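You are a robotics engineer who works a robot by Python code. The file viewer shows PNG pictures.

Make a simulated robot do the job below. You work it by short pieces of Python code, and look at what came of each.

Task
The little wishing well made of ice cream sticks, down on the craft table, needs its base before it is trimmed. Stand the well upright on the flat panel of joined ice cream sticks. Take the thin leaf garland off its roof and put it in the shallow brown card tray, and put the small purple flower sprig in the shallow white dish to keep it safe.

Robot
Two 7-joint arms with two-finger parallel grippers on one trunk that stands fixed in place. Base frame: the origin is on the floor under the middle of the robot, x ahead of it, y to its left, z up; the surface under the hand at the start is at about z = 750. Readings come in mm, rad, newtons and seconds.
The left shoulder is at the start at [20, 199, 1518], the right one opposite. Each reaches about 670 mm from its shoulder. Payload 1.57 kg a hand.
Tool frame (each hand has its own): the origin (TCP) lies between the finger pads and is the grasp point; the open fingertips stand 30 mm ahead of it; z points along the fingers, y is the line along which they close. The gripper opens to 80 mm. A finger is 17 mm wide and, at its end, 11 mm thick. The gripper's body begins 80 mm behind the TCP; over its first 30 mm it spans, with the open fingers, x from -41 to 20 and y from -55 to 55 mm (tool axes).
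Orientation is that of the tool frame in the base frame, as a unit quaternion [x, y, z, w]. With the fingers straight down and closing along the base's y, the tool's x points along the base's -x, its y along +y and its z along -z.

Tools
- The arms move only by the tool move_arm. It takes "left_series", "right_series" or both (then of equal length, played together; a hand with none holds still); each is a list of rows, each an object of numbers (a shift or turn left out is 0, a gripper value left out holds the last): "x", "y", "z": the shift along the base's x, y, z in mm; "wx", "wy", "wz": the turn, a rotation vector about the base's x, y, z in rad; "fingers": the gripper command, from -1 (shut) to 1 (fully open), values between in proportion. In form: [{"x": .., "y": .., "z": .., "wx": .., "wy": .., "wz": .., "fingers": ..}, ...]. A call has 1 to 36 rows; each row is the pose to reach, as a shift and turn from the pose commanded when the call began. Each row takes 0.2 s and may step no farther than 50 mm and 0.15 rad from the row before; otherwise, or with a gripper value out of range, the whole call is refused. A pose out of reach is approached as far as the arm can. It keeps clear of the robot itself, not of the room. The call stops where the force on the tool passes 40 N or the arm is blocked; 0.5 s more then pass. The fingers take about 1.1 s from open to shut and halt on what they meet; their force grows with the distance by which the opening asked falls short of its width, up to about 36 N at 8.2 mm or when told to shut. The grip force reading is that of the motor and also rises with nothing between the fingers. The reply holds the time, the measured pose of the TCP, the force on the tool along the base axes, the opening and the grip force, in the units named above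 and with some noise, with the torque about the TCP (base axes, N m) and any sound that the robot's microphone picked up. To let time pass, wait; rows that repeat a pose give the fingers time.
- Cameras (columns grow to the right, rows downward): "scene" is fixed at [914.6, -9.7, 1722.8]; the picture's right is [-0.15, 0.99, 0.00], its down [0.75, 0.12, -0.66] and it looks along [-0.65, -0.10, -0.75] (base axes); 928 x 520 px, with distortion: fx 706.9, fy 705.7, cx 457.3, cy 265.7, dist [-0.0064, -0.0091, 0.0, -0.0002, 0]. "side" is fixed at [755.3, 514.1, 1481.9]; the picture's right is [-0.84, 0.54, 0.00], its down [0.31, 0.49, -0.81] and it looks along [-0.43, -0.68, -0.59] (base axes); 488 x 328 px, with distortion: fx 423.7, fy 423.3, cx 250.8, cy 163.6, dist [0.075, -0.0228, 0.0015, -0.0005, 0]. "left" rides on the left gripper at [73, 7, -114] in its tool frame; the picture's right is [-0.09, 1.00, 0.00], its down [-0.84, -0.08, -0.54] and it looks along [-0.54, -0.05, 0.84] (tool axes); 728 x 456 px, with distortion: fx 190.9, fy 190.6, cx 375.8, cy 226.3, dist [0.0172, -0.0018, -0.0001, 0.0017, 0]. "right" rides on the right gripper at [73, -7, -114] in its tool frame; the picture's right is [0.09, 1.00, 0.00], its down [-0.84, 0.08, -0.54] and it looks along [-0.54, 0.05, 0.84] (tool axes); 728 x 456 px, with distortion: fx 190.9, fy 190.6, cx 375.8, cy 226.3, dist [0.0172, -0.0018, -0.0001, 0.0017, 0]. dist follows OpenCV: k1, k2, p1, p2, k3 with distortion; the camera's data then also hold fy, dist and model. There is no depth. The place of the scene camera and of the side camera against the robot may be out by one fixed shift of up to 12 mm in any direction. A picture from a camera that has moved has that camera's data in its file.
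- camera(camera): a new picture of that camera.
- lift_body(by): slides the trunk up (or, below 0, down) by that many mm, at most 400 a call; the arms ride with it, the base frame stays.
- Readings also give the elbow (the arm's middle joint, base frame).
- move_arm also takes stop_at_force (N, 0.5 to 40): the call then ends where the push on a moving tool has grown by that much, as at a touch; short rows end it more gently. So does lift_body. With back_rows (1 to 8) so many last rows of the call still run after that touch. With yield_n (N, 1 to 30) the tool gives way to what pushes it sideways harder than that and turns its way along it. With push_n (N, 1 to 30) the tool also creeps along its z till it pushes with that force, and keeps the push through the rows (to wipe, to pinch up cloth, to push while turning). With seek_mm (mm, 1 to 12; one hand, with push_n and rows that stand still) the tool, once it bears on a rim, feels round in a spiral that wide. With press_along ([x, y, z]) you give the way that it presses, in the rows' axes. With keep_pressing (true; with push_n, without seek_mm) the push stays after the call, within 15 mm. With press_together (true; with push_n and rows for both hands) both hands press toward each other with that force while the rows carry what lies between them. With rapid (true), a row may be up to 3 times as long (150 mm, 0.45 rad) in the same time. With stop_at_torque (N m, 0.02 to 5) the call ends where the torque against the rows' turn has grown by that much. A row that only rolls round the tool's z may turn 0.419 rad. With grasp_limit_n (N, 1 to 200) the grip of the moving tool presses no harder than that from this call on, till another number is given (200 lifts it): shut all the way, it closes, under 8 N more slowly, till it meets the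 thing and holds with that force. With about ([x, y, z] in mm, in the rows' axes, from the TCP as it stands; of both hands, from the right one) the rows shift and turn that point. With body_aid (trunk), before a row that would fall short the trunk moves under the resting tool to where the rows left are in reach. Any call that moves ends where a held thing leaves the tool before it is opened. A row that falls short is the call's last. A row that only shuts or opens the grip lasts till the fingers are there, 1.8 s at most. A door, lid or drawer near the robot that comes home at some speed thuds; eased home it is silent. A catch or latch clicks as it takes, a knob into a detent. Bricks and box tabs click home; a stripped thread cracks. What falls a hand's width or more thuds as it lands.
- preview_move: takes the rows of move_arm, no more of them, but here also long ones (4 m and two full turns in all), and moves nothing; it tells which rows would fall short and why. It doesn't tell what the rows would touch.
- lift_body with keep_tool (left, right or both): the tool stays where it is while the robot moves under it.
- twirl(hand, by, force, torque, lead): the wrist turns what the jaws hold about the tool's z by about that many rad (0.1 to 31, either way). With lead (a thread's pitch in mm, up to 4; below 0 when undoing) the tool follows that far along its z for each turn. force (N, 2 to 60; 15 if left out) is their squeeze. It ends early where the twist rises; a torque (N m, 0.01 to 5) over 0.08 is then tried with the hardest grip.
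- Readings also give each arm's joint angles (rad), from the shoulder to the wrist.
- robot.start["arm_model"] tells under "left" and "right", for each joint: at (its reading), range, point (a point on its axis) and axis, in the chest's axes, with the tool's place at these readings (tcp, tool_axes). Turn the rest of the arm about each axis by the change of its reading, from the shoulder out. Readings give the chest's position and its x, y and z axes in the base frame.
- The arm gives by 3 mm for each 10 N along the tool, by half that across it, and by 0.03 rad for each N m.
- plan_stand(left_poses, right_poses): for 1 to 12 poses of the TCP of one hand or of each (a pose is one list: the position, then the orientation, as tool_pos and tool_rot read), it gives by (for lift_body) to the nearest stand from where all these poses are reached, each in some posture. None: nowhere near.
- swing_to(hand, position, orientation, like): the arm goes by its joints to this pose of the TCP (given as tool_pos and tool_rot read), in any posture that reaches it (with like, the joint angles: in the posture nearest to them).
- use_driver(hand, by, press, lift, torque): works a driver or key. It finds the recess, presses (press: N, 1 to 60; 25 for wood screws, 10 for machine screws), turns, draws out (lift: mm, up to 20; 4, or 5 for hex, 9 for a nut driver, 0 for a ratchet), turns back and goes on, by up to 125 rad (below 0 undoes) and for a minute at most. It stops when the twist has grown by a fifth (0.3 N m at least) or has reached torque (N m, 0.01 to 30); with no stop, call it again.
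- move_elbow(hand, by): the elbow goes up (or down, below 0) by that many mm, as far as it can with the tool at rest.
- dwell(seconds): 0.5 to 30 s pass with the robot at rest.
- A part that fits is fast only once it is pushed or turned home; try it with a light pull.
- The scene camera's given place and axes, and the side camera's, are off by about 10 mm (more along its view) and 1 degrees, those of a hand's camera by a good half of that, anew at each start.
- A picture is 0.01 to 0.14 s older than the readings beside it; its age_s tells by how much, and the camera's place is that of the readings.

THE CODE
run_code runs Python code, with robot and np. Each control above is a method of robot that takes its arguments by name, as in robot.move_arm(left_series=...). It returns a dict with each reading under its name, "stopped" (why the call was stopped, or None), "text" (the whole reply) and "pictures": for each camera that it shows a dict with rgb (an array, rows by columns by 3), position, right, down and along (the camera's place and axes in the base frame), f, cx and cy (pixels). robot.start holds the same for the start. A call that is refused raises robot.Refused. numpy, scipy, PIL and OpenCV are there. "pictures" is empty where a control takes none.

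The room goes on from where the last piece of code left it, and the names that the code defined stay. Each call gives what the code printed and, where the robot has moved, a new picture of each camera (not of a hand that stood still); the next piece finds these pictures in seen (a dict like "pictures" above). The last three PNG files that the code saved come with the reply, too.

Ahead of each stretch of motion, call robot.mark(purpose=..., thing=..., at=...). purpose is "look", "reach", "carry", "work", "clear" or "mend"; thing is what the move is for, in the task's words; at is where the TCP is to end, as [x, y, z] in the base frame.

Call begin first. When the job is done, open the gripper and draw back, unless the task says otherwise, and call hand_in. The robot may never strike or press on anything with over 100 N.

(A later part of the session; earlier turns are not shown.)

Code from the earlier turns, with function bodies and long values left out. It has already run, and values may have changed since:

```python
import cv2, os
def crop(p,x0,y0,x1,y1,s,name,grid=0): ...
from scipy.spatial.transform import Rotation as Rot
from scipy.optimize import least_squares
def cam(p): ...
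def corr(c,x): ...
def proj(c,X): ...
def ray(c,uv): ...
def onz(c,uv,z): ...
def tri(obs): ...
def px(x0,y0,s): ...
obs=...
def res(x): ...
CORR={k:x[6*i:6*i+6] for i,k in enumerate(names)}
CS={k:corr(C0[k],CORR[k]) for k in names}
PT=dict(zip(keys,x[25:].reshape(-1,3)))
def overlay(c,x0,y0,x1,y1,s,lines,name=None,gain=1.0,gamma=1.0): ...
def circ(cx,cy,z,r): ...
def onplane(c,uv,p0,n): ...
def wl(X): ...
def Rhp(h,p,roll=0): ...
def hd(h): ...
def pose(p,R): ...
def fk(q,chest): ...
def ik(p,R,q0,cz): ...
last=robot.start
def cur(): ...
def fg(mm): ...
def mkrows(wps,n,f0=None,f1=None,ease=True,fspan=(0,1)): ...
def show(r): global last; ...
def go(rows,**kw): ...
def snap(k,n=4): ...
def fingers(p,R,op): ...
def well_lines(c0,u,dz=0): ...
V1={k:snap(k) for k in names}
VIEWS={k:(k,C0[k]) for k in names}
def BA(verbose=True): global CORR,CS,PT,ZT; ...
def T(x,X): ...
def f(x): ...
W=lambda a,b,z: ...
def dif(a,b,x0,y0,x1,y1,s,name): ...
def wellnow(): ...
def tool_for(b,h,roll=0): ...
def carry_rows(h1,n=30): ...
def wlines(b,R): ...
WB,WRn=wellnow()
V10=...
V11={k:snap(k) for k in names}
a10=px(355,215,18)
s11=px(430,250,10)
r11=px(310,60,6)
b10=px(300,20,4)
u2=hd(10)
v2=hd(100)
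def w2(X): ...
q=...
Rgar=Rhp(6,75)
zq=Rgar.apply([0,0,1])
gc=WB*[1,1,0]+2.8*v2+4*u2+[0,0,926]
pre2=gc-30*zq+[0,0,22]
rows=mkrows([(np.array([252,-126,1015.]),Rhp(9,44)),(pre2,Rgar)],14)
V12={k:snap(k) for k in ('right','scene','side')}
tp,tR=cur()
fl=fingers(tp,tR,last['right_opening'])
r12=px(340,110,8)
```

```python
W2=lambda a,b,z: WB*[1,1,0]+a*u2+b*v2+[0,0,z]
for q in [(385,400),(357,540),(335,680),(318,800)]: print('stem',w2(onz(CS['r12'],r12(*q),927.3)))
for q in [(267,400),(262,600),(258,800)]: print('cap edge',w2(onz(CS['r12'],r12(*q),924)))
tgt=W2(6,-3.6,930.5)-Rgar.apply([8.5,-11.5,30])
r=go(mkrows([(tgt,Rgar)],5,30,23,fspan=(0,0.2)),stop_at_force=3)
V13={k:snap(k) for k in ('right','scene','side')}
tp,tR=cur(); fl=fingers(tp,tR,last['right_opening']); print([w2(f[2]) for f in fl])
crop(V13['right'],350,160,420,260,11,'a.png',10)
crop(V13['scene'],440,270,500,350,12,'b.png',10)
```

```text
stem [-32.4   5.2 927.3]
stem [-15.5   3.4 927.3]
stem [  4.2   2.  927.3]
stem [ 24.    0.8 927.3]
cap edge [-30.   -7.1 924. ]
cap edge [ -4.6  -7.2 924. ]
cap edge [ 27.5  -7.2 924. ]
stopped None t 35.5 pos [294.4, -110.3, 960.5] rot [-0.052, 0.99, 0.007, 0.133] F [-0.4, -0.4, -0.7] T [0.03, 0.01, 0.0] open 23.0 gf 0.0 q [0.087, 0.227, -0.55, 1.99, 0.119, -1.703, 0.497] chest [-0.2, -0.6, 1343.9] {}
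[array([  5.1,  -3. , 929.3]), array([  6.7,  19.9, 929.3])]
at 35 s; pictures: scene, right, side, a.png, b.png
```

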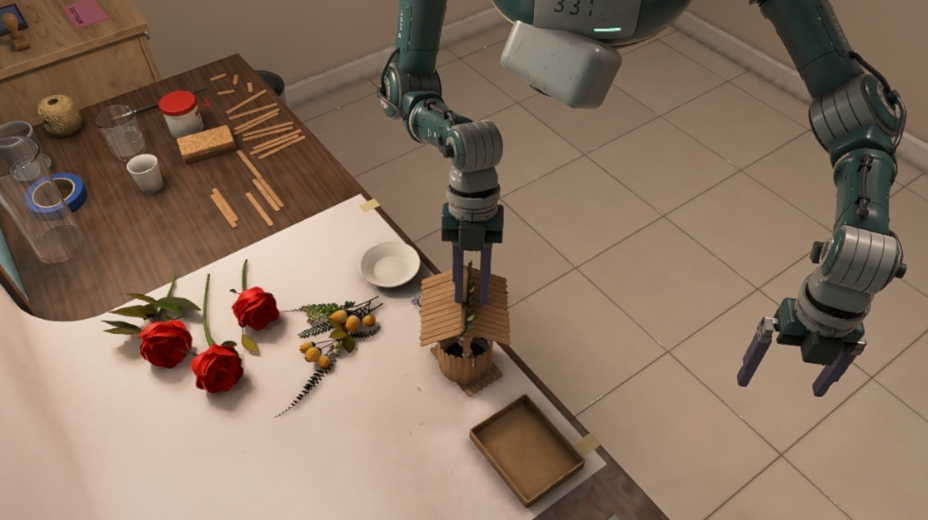

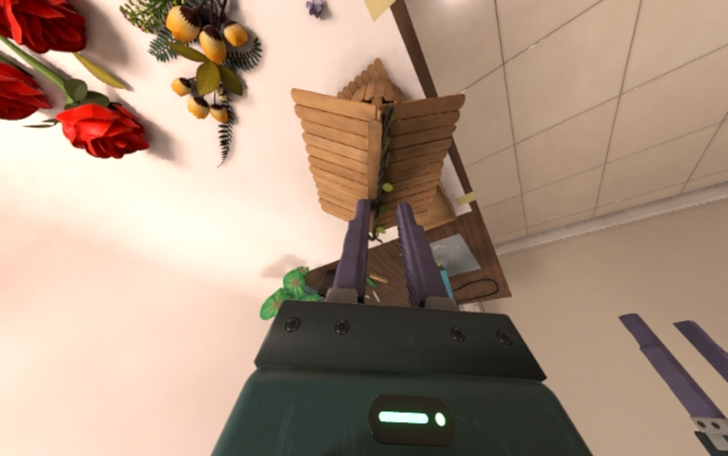

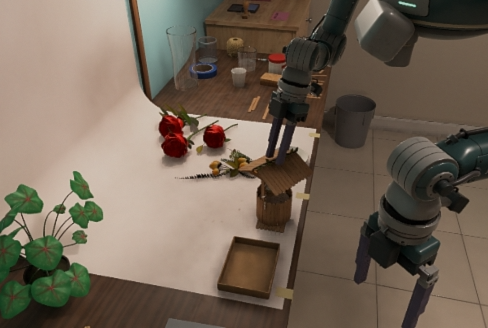

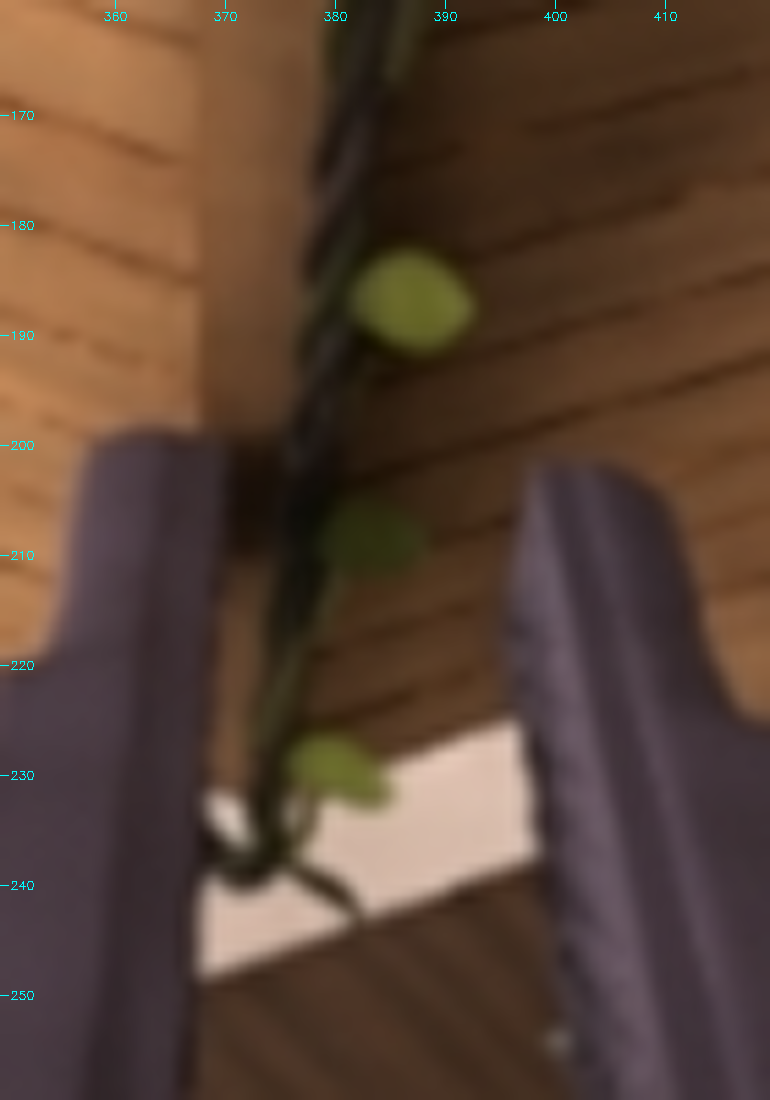

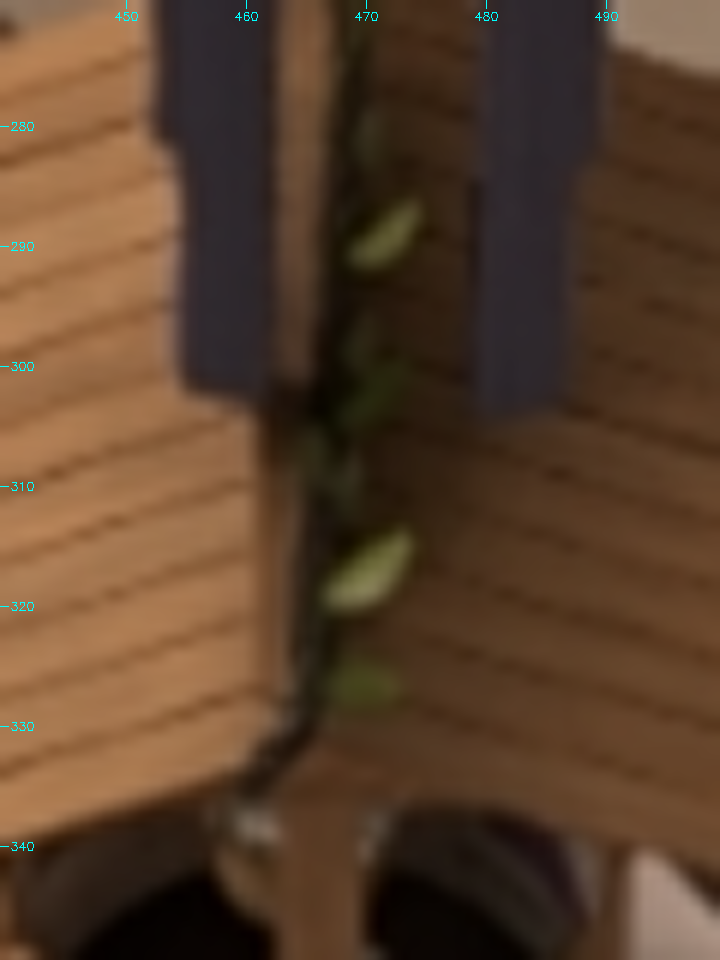

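```python
rows=[]
for i in range(1,19):
    d=1.7*min(1,i/3)*v2; rows.append(dict(x=float(d[0]),y=float(d[1]),z=-0.45*i))
r=go(rows,stop_at_force=1.6)
V14={k:snap(k) for k in ('right','scene','side')}
tp,tR=cur(); fl=fingers(tp,tR,last['right_opening']); print([w2(f[2]) for f in fl])
crop(V14['right'],350,160,420,260,11,'a.png',10)
crop(V14['scene'],440,270,500,350,12,'b.png',10)
```

```text
stopped stopped in row 14 (right hand): the force on the tool changed by as much as was asked; the commanded pose now lies on the row's line, as far along as the tool got t 38.8 pos [295.1, -109.8, 956.9] rot [-0.052, 0.99, 0.007, 0.133] F [1.2, -0.1, -0.1] T [-0.01, 0.03, -0.02] open 23.0 gf 0.1 q [0.084, 0.222, -0.557, 1.97, 0.11, -1.682, 0.501] chest [-0.2, -0.6, 1343.8] {}
[array([  5.9,  -2.7, 925.7]), array([  7.5,  20.3, 925.7])]
at 39 s; pictures: scene, right, side, a.png, b.png
```

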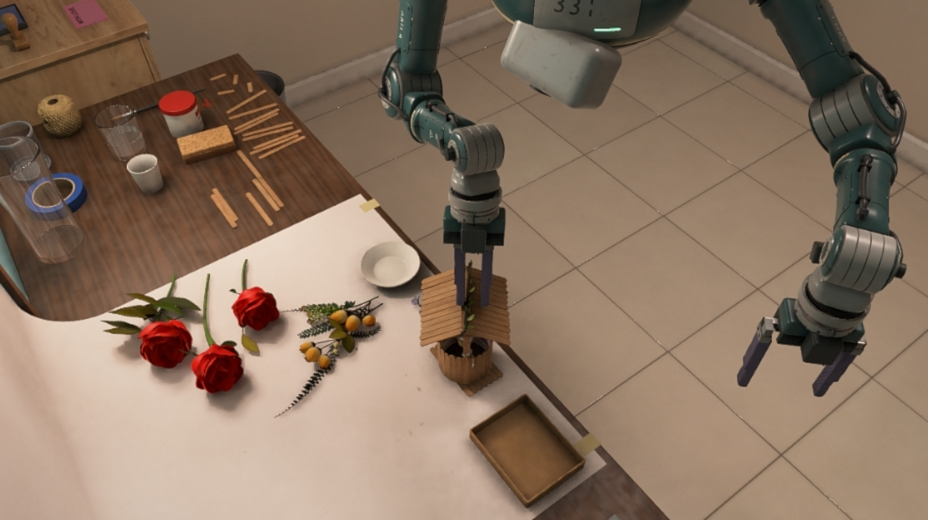

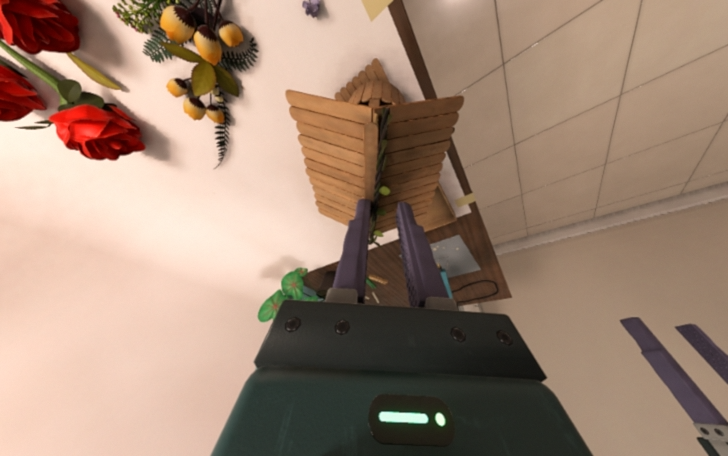

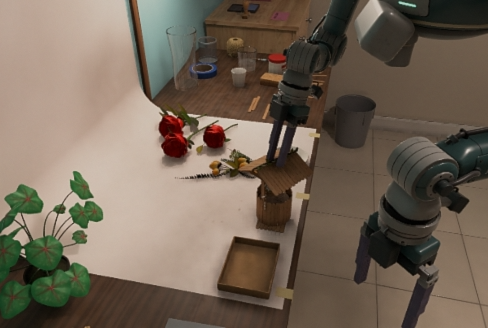

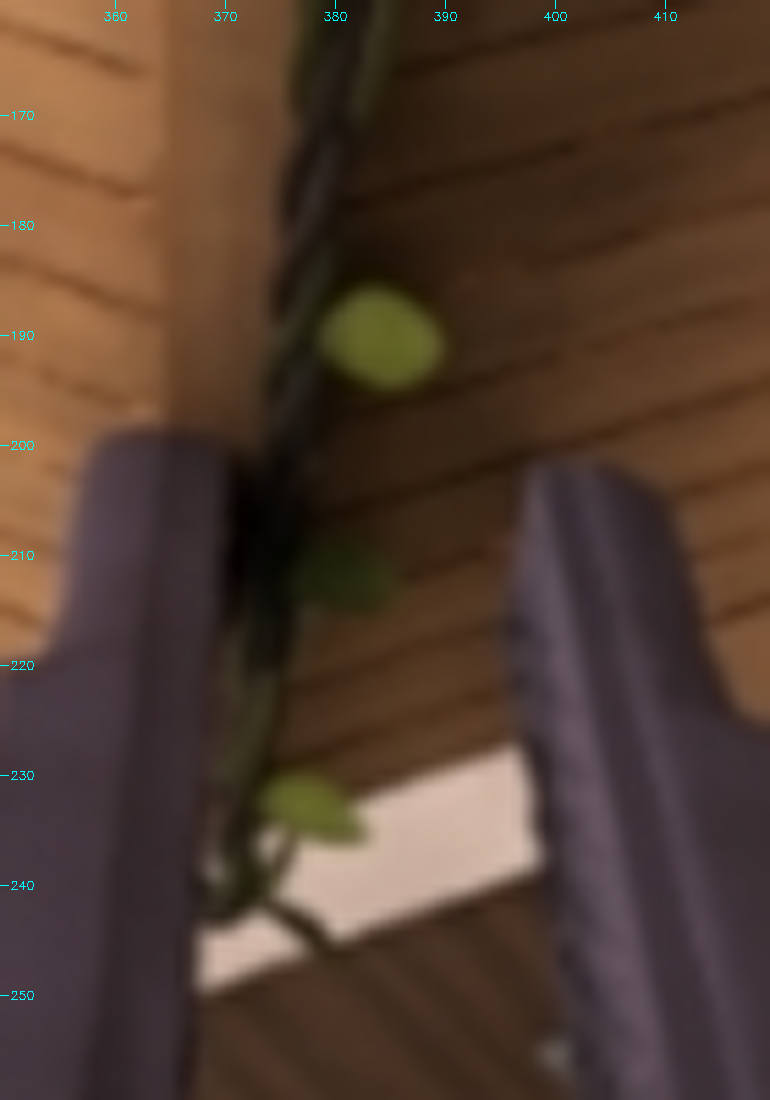

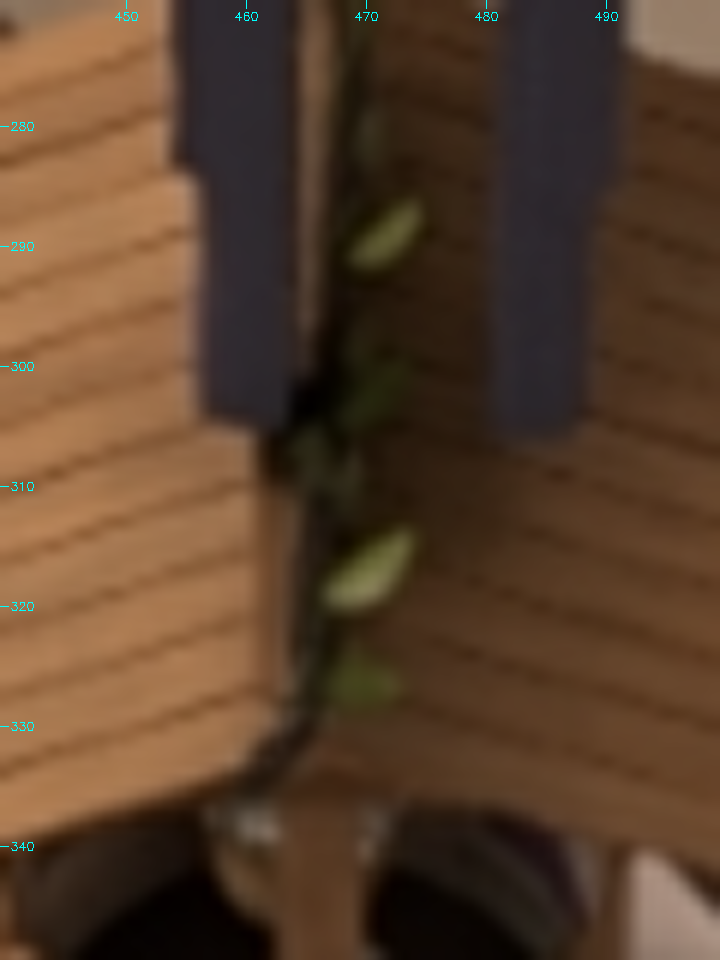

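```python
def relmotion(ca,cb,pts3):
    ga=cv2.cvtColor(ca['rgb'],cv2.COLOR_RGB2GRAY); gb=cv2.cvtColor(cb['rgb'],cv2.COLOR_RGB2GRAY)
    gb=np.clip(gb.astype(float)*ga.mean()/gb.mean(),0,255).astype(np.uint8)
    pa=proj(ca,pts3).astype(np.float32); pb0=proj(cb,pts3).astype(np.float32)
    pb,st,er=cv2.calcOpticalFlowPyrLK(ga,gb,pa.reshape(-1,1,2),pb0.reshape(-1,1,2).copy(),winSize=(13,13),maxLevel=1,flags=cv2.OPTFLOW_USE_INITIAL_FLOW)
    pb=pb.reshape(-1,2); ok=st.ravel()==1
    s=least_squares(lambda x:(proj(corr(cb,x),pts3[ok])-pb[ok]).ravel(),np.zeros(6),loss='soft_l1',f_scale=0.3,x_scale=[1,1,1,.005,.005,.005])
    return corr(cb,s.x),np.median(np.abs(s.fun))
def roofpt(c,uv):
    for sg in (-1,1):
        n=np.array([0,0,1])+sg*0.51*v2; X=onplane(c,np.array(uv,float),W2(0,-0.9,922.5),n)
        if sg*(w2(X)[1]+0.9)>0: return X
    return X
c12=CS['r12']
pts=[roofpt(c12,q) for q in [(305,100),(307,114),(458,106),(454,119),(327,205),(441,165),(446,150),(315,150),(320,175)]]+[PT['rod'],PT['apex'],PT['bend'],onz(c12,r12(402,613),930),onz(c12,r12(345,930),931)]
pts+=[onz(c12,np.array(q,float),z) for q,z in [((250,46),765),((231,118),765),((211,111),765),((196,91),765),((229,166),751),((324,24),755),((377,35),750),((464,198),750),((135,88),752),((380,68),753)]]
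pts+=[onz(c12,np.array(q,float),0) for q in [(500,69),(512,147),(611,105),(518,198),(597,166)]]
pts=np.array(pts)
# camera in tool frame
tcT=V12['right']['tR'].inv().apply(c12['t']-V12['right']['tp']); RcT=V12['right']['tR'].inv().as_matrix()@c12['R']
def toolfromcam(c):
    R=Rot.from_matrix(c['R']@RcT.T); return c['t']-R.apply(tcT),R
c13,e=relmotion(c12,V13['right'],pts); p,R=toolfromcam(c13); print(e,w2(p+R.apply([8.5,-11.5,30])))
c14,e=relmotion(c13,V14['right'],pts); p,R=toolfromcam(c14); print(e,w2(p+R.apply([8.5,-11.5,30])))
r14=px(350,160,11)
for q in [(300,340),(290,440),(272,600),(250,720)]:
    X=onz(c14,r14(*q),927.5); print(w2(X),R.inv().apply(X-p))
for q in [(228,440),(530,465)]: print('tip',R.inv().apply(onplane(c14,r14(*q),p+R.apply([0,0,30]),R.apply([0,0,1]))-p))
```

```text
0.1363009000096156 [  5.4  -4.4 930.4]
0.09294170138436186 [  5.7  -2.2 925.4]
[ -5.4   2.9 927.5] [19.  -7.2 25. ]
[  4.3   2.4 927.5] [ 9.6 -7.1 27.5]
[ 21.9   1.2 927.5] [-7.4 -7.  32.2]
[ 37.1  -0.5 927.5] [-22.2  -7.6  36.2]
tip [  8.  -11.8  30. ]
tip [ 8.1 12.3 30. ]
at 39 s; pictures: none, as the robot has not moved
```

```python
ty=tR.apply([0,1,0]); rows=[]
for sft,op in ((1.7,19.5),(3.5,16),(5.3,12.5),(7.2,12.5),(7.2,0)):
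    d=-sft*ty; rows.append(dict(x=float(d[0]),y=float(d[1]),z=0.15,fingers=fg(op)))
robot.mark(purpose='reach',thing='leaf garland',at=[float(a) for a in tp+d])
r=go(rows)
V15={k:snap(k) for k in ('right','scene','side')}
crop(V15['right'],345,100,425,260,7,'a.png',10)
crop(V15['scene'],440,250,500,350,10,'b.png',10)
dif(V15['scene'],V14['scene'],400,240,530,410,5,'c.png')
```

```text
stopped None t 44.9 pos [296.0, -116.2, 958.5] rot [-0.052, 0.99, 0.006, 0.132] F [-0.3, 0.6, 5.6] T [0.01, -0.03, 0.01] open 6.5 gf 14.7 q [0.082, 0.237, -0.538, 1.979, 0.129, -1.686, 0.489] chest [-0.0, -0.7, 1343.9] {}
at 45 s; pictures: scene, right, side, a.png, b.png, c.png
```

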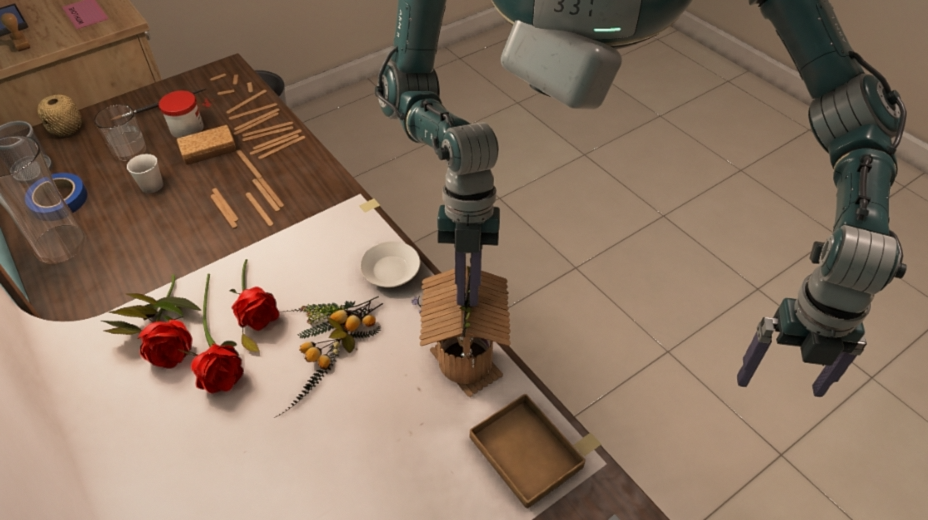

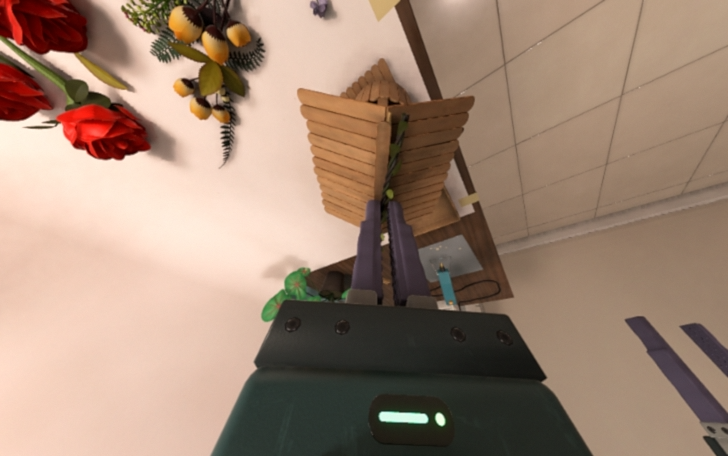

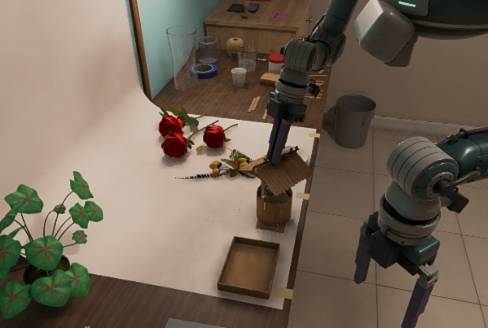

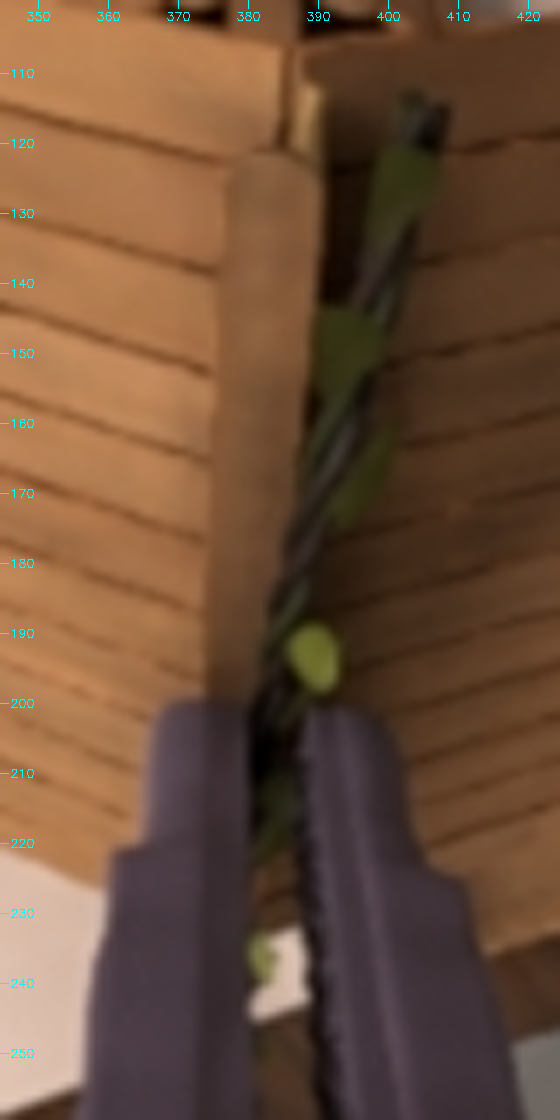

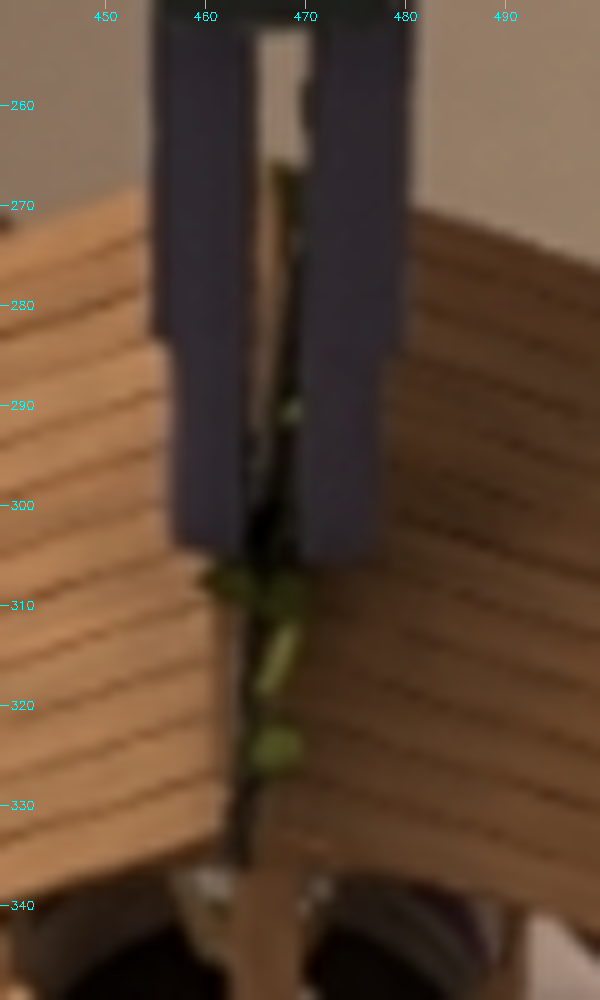

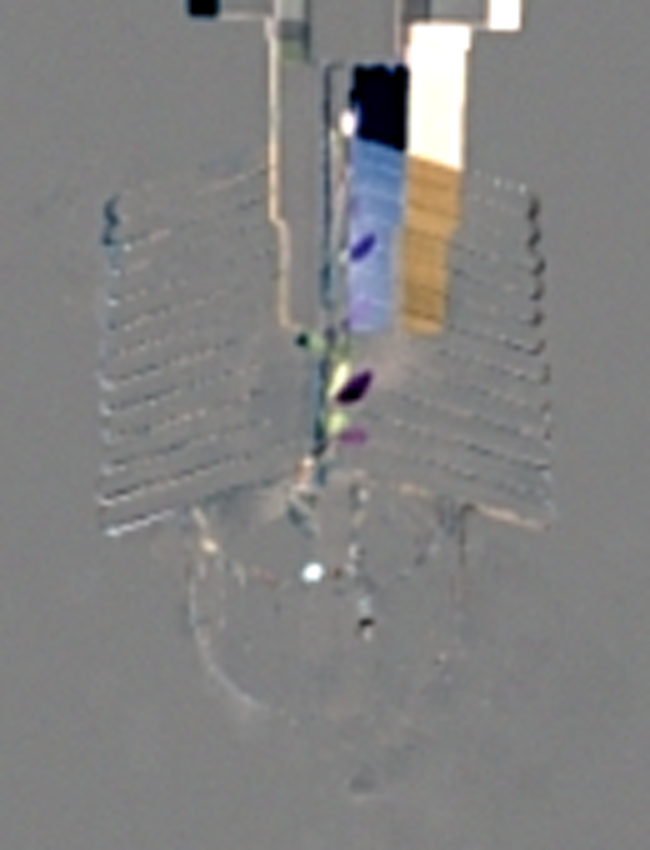

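```python
print(r['text'])
r=show(robot.dwell(seconds=0.5)); print(r['right_mean force'])
V16={k:snap(k) for k in ('right','scene','side')}
crop(V16['right'],360,170,410,250,13,'a.png',10)
overlay(V16['side'],245,130,310,185,15,[],'b.png',gamma=0.6)
overlay(V16['right'],360,170,410,250,13,[],'c.png',gamma=0.5);
```

```text
time: 44.9
left_tool_pos: [397.8, 296.4, 989.3]
left_tool_rot: [0.0, 1.0, 0.0, 0.0]
left_contact_force: [-0.5, 0.1, 0.1]
left_torque: [-0.01, 0.0, 0.02]
left_opening: 80.0
left_finger_force: 0.2
left_joint angles: [0.787, 0.634, -0.709, 1.145, 0.892, -1.578, 0.234]
left_elbow: [178.4, 325.7, 1214.2]
right_tool_pos: [296.0, -116.2, 958.5]
right_tool_rot: [-0.052, 0.99, 0.006, 0.132]
right_contact_force: [-0.3, 0.6, 5.6]
right_torque: [0.01, -0.03, 0.01]
right_opening: 6.5
right_finger_force: 14.7
right_joint angles: [0.082, 0.237, -0.538, 1.979, 0.129, -1.686, 0.489]
right_elbow: [63.6, -242.9, 1111.7]
right joints allow a turn about the tool's z of: [1.396, -5.061]
trunk travel left (down, up): [-718.0, 522.0]
chest position: [-0.0, -0.7, 1343.9]
chest axes: [[1.0, 0.0, 0.0003], [0.0, 1.0, -0.0001], [-0.0003, 0.0001, 1.0]]
stopped None t 45.4 pos [296.0, -116.2, 958.5] rot [-0.052, 0.99, 0.006, 0.132] F [-0.4, -0.4, 5.7] T [-0.01, -0.03, 0.03] open 6.5 gf 15.2 q [0.082, 0.237, -0.538, 1.979, 0.129, -1.686, 0.489] chest [-0.0, -0.7, 1343.9] {}
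[-0.11, 0.03, 4.67]
at 45 s; pictures: scene, side, a.png, b.png, c.png
```

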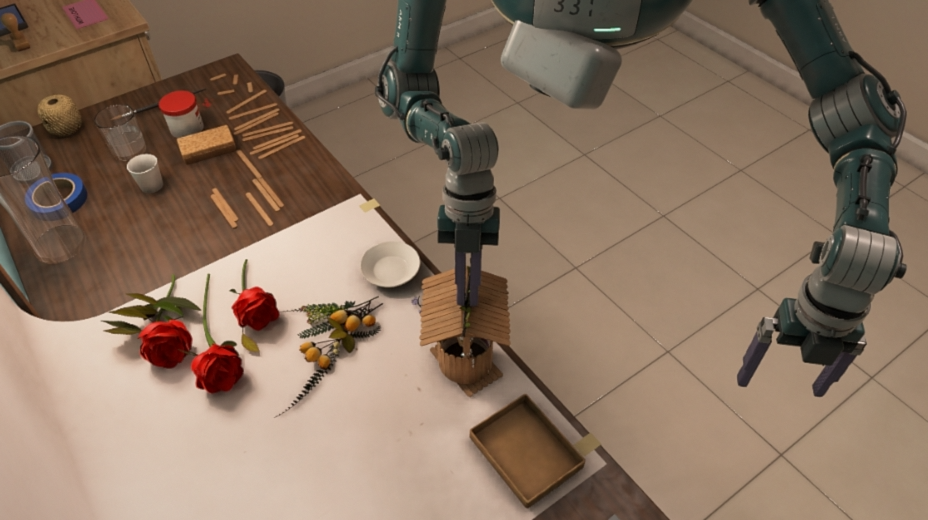

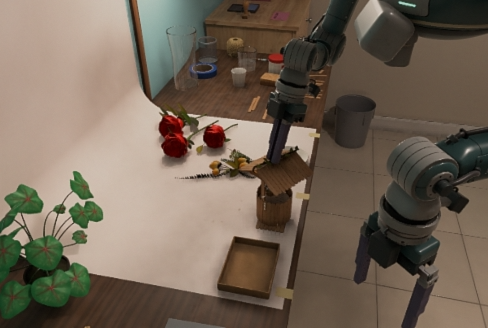

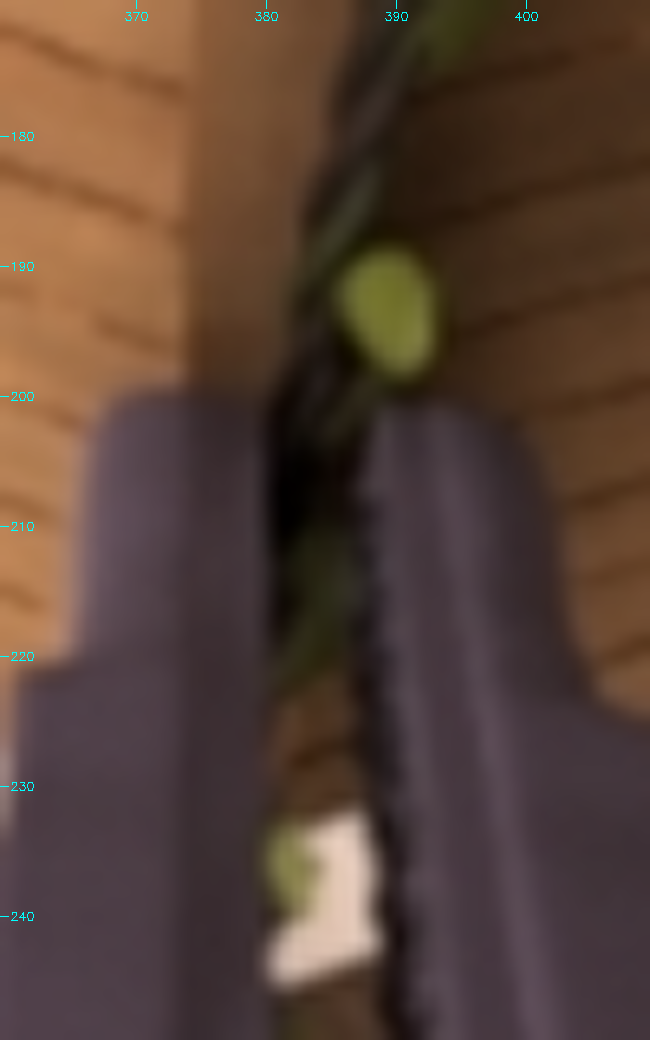

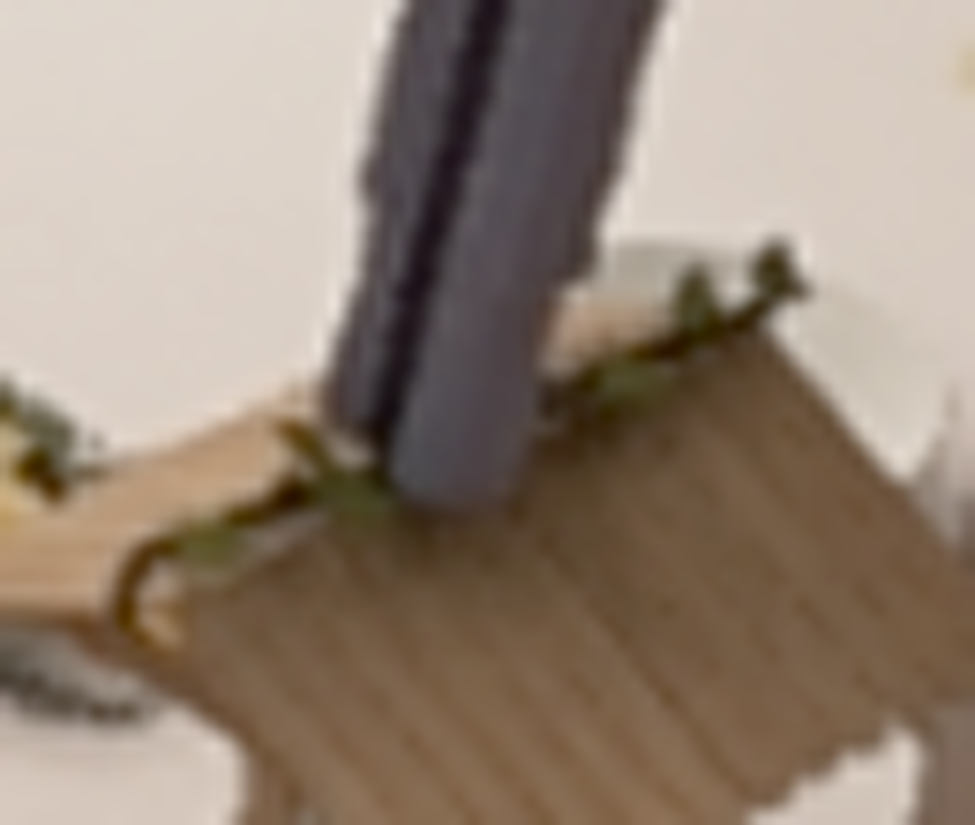

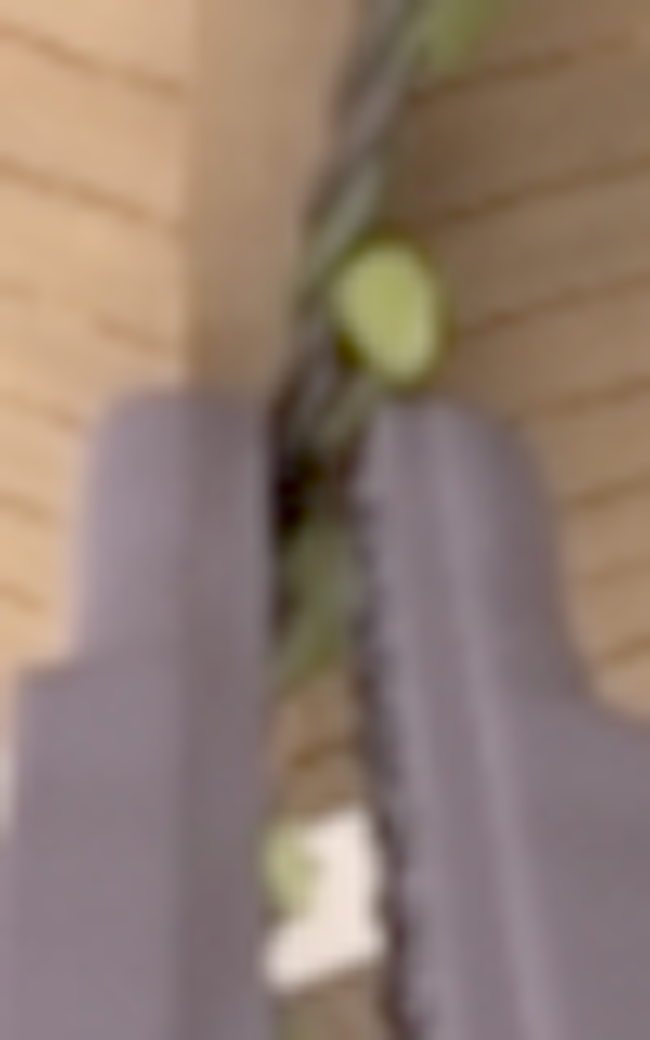

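```python
robot.mark(purpose='carry',thing='leaf garland',at=[436.,-6.,790.])
r=go([dict(z=z) for z in (0.7,1.6,2.8,4.2,5.5,6)])
V17={k:snap(k) for k in ('right','scene','side')}
crop(V17['right'],345,100,425,260,7,'a.png',10)
overlay(V17['side'],245,130,310,185,15,[],'b.png',gamma=0.6)
crop(V17['scene'],440,250,500,350,10,'c.png',10)
```

```text
stopped None t 46.7 pos [296.3, -115.3, 963.2] rot [-0.052, 0.99, 0.006, 0.131] F [0.0, 0.0, -0.3] T [0.01, 0.04, -0.02] open 6.5 gf 14.8 q [0.087, 0.236, -0.536, 1.993, 0.133, -1.709, 0.49] chest [-0.2, -0.6, 1343.9] {}
at 47 s; pictures: scene, right, side, a.png, b.png, c.png
```

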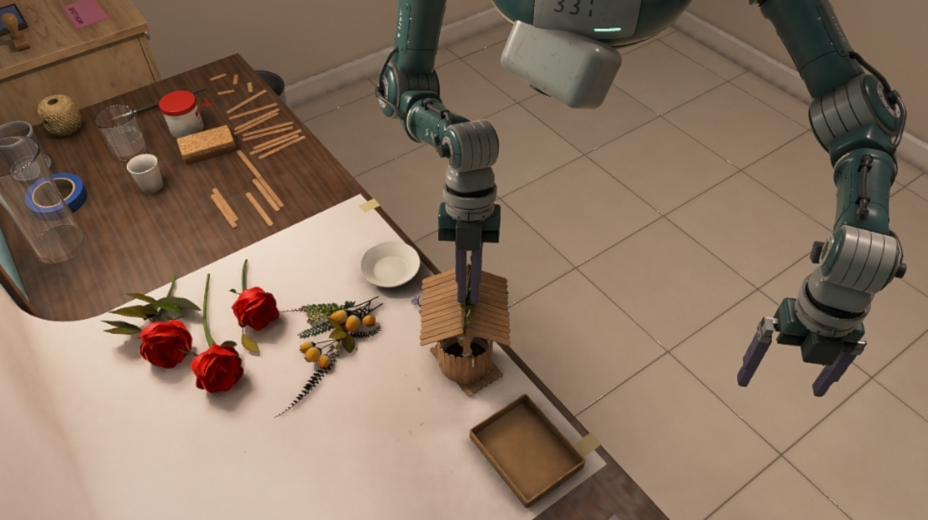

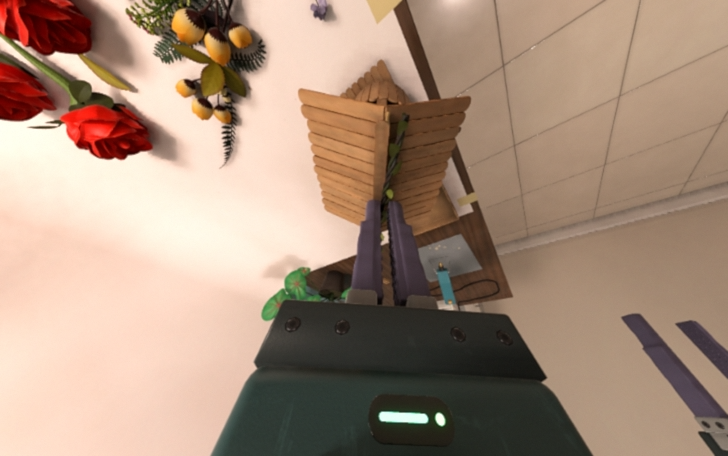

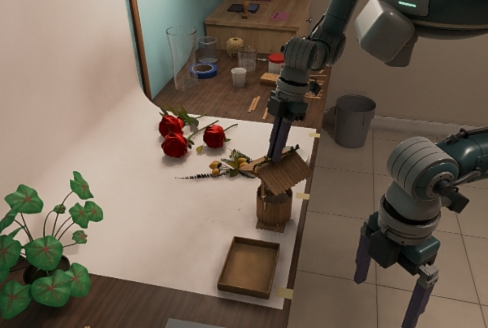

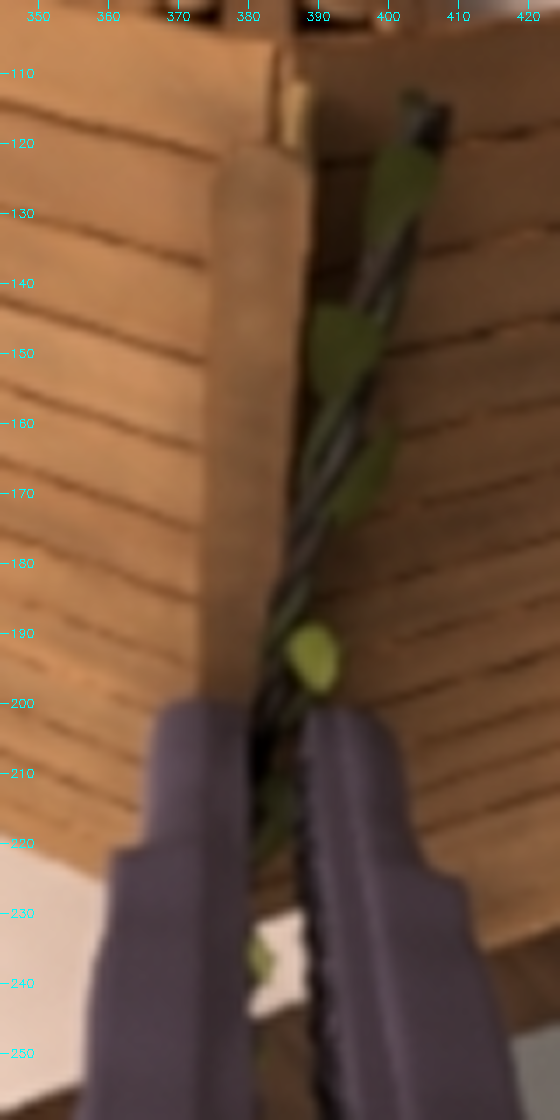

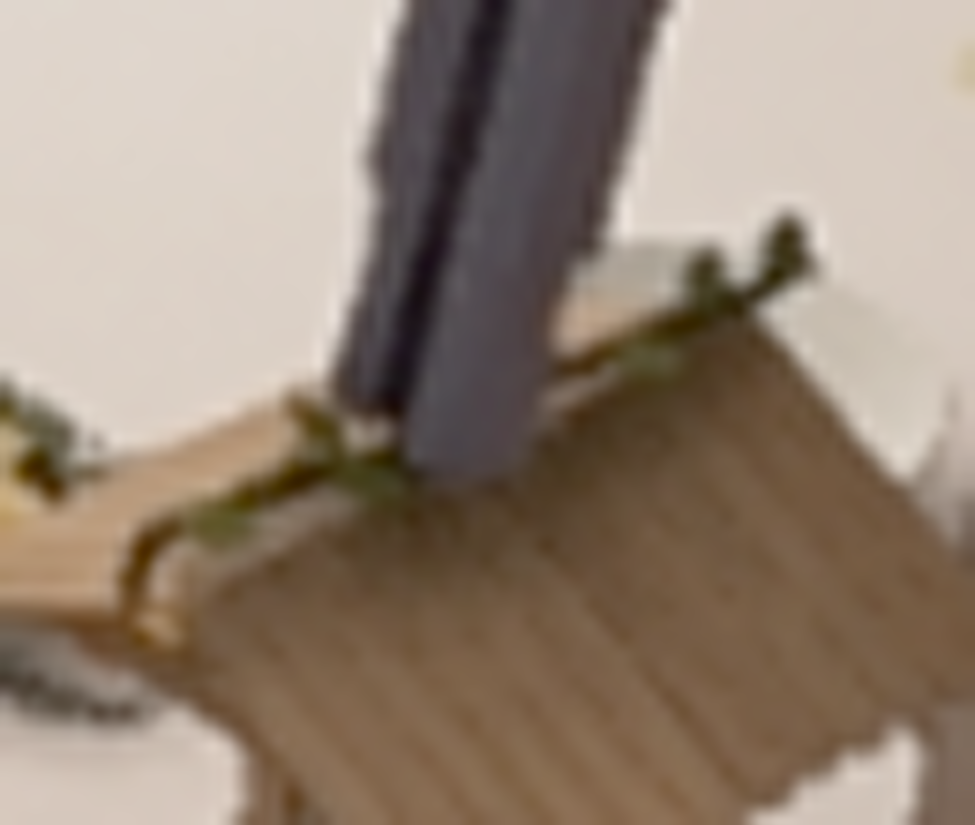

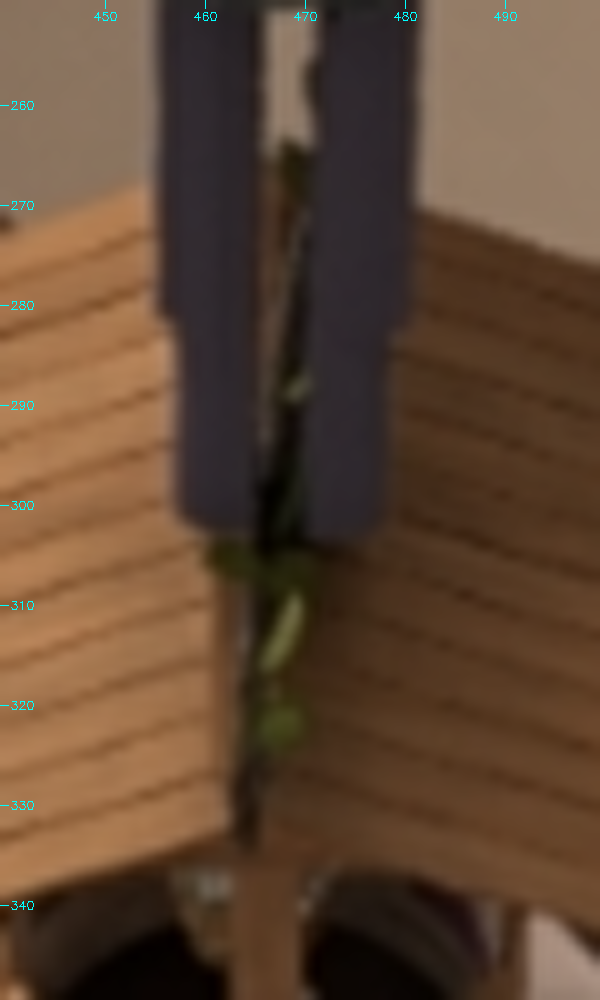

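```python
for V in (V17,):
    for k in V: V[k].update({kk:vv for kk,vv in corr(V[k]['raw'],CORR[k]).items() if kk in 'Rt'})
tp,tR=cur(); r17=px(345,100,7); d17=px(245,130,15); s17=px(440,250,10)
gn,e1=tri([(V17['right'],r17(425,100)),(V17['side'],d17(815,268))])
gh,e2=tri([(V17['scene'],s17(246,845)),(V17['side'],d17(130,612))])
gb,e3=tri([(V17['scene'],s17(243,775)),(V17['side'],d17(148,540))])
print(gn,e1,gh,e2,gb,e3); d=gb-gn; print(np.linalg.norm(d),np.degrees(np.arctan2(d[1],d[0])))
GT=tR.inv().apply(np.array([gn,gb,gh])-tp); print(GT)
def box(p,R,lo,hi):
    c=np.array([[x,y,z] for x in (lo[0],hi[0]) for y in (lo[1],hi[1]) for z in (lo[2],hi[2])],float); c=p+R.apply(c)
    return [c[[0,1,3,2,0,4,5,7,6,4]],c[[1,5]],c[[3,7]],c[[2,6]]]
camlo,camhi=(55,-27,-150),(105,15,-105)
c=V11['side']; p,R=V11['right']['tp'],V11['right']['tR']
p,R=V1['right']['tp'],V1['right']['tR']
overlay(V1['side'],150,60,300,160,7,box(p,R,camlo,camhi)+box(p,R,(-41,-42,-125),(22,42,-80)),'a.png',gamma=0.7)
overlay(V17['side'],255,20,375,180,6,box(tp,tR,camlo,camhi)+box(tp,tR,(-41,-42,-125),(22,42,-80)),'b.png',gamma=0.7)
lp=np.array([397.8,296.4,989.3]); lR=Rot.from_quat([0,1,0,0])
overlay(V11['right'],490,170,620,310,7,box(lp,lR,(55,-15,-150),(105,27,-105)),'c.png',gamma=0.7);
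```

```text
[ 224.9 -120.5  933.4] [ 0.2 -0.1 -0.8 -0.2] [ 355.9 -111.3  923.4] [-0.   0.1  0.1 -0.1] [ 352.2 -112.4  934.6] [-0.   0.2  0.2 -0.2]
127.50036768677819 3.6510519343635672
[[ 76.8   2.4  10.2]
 [-46.5  -2.9  42.2]
 [-47.3  -2.2  54. ]]
at 47 s; pictures: a.png, b.png, c.png
```

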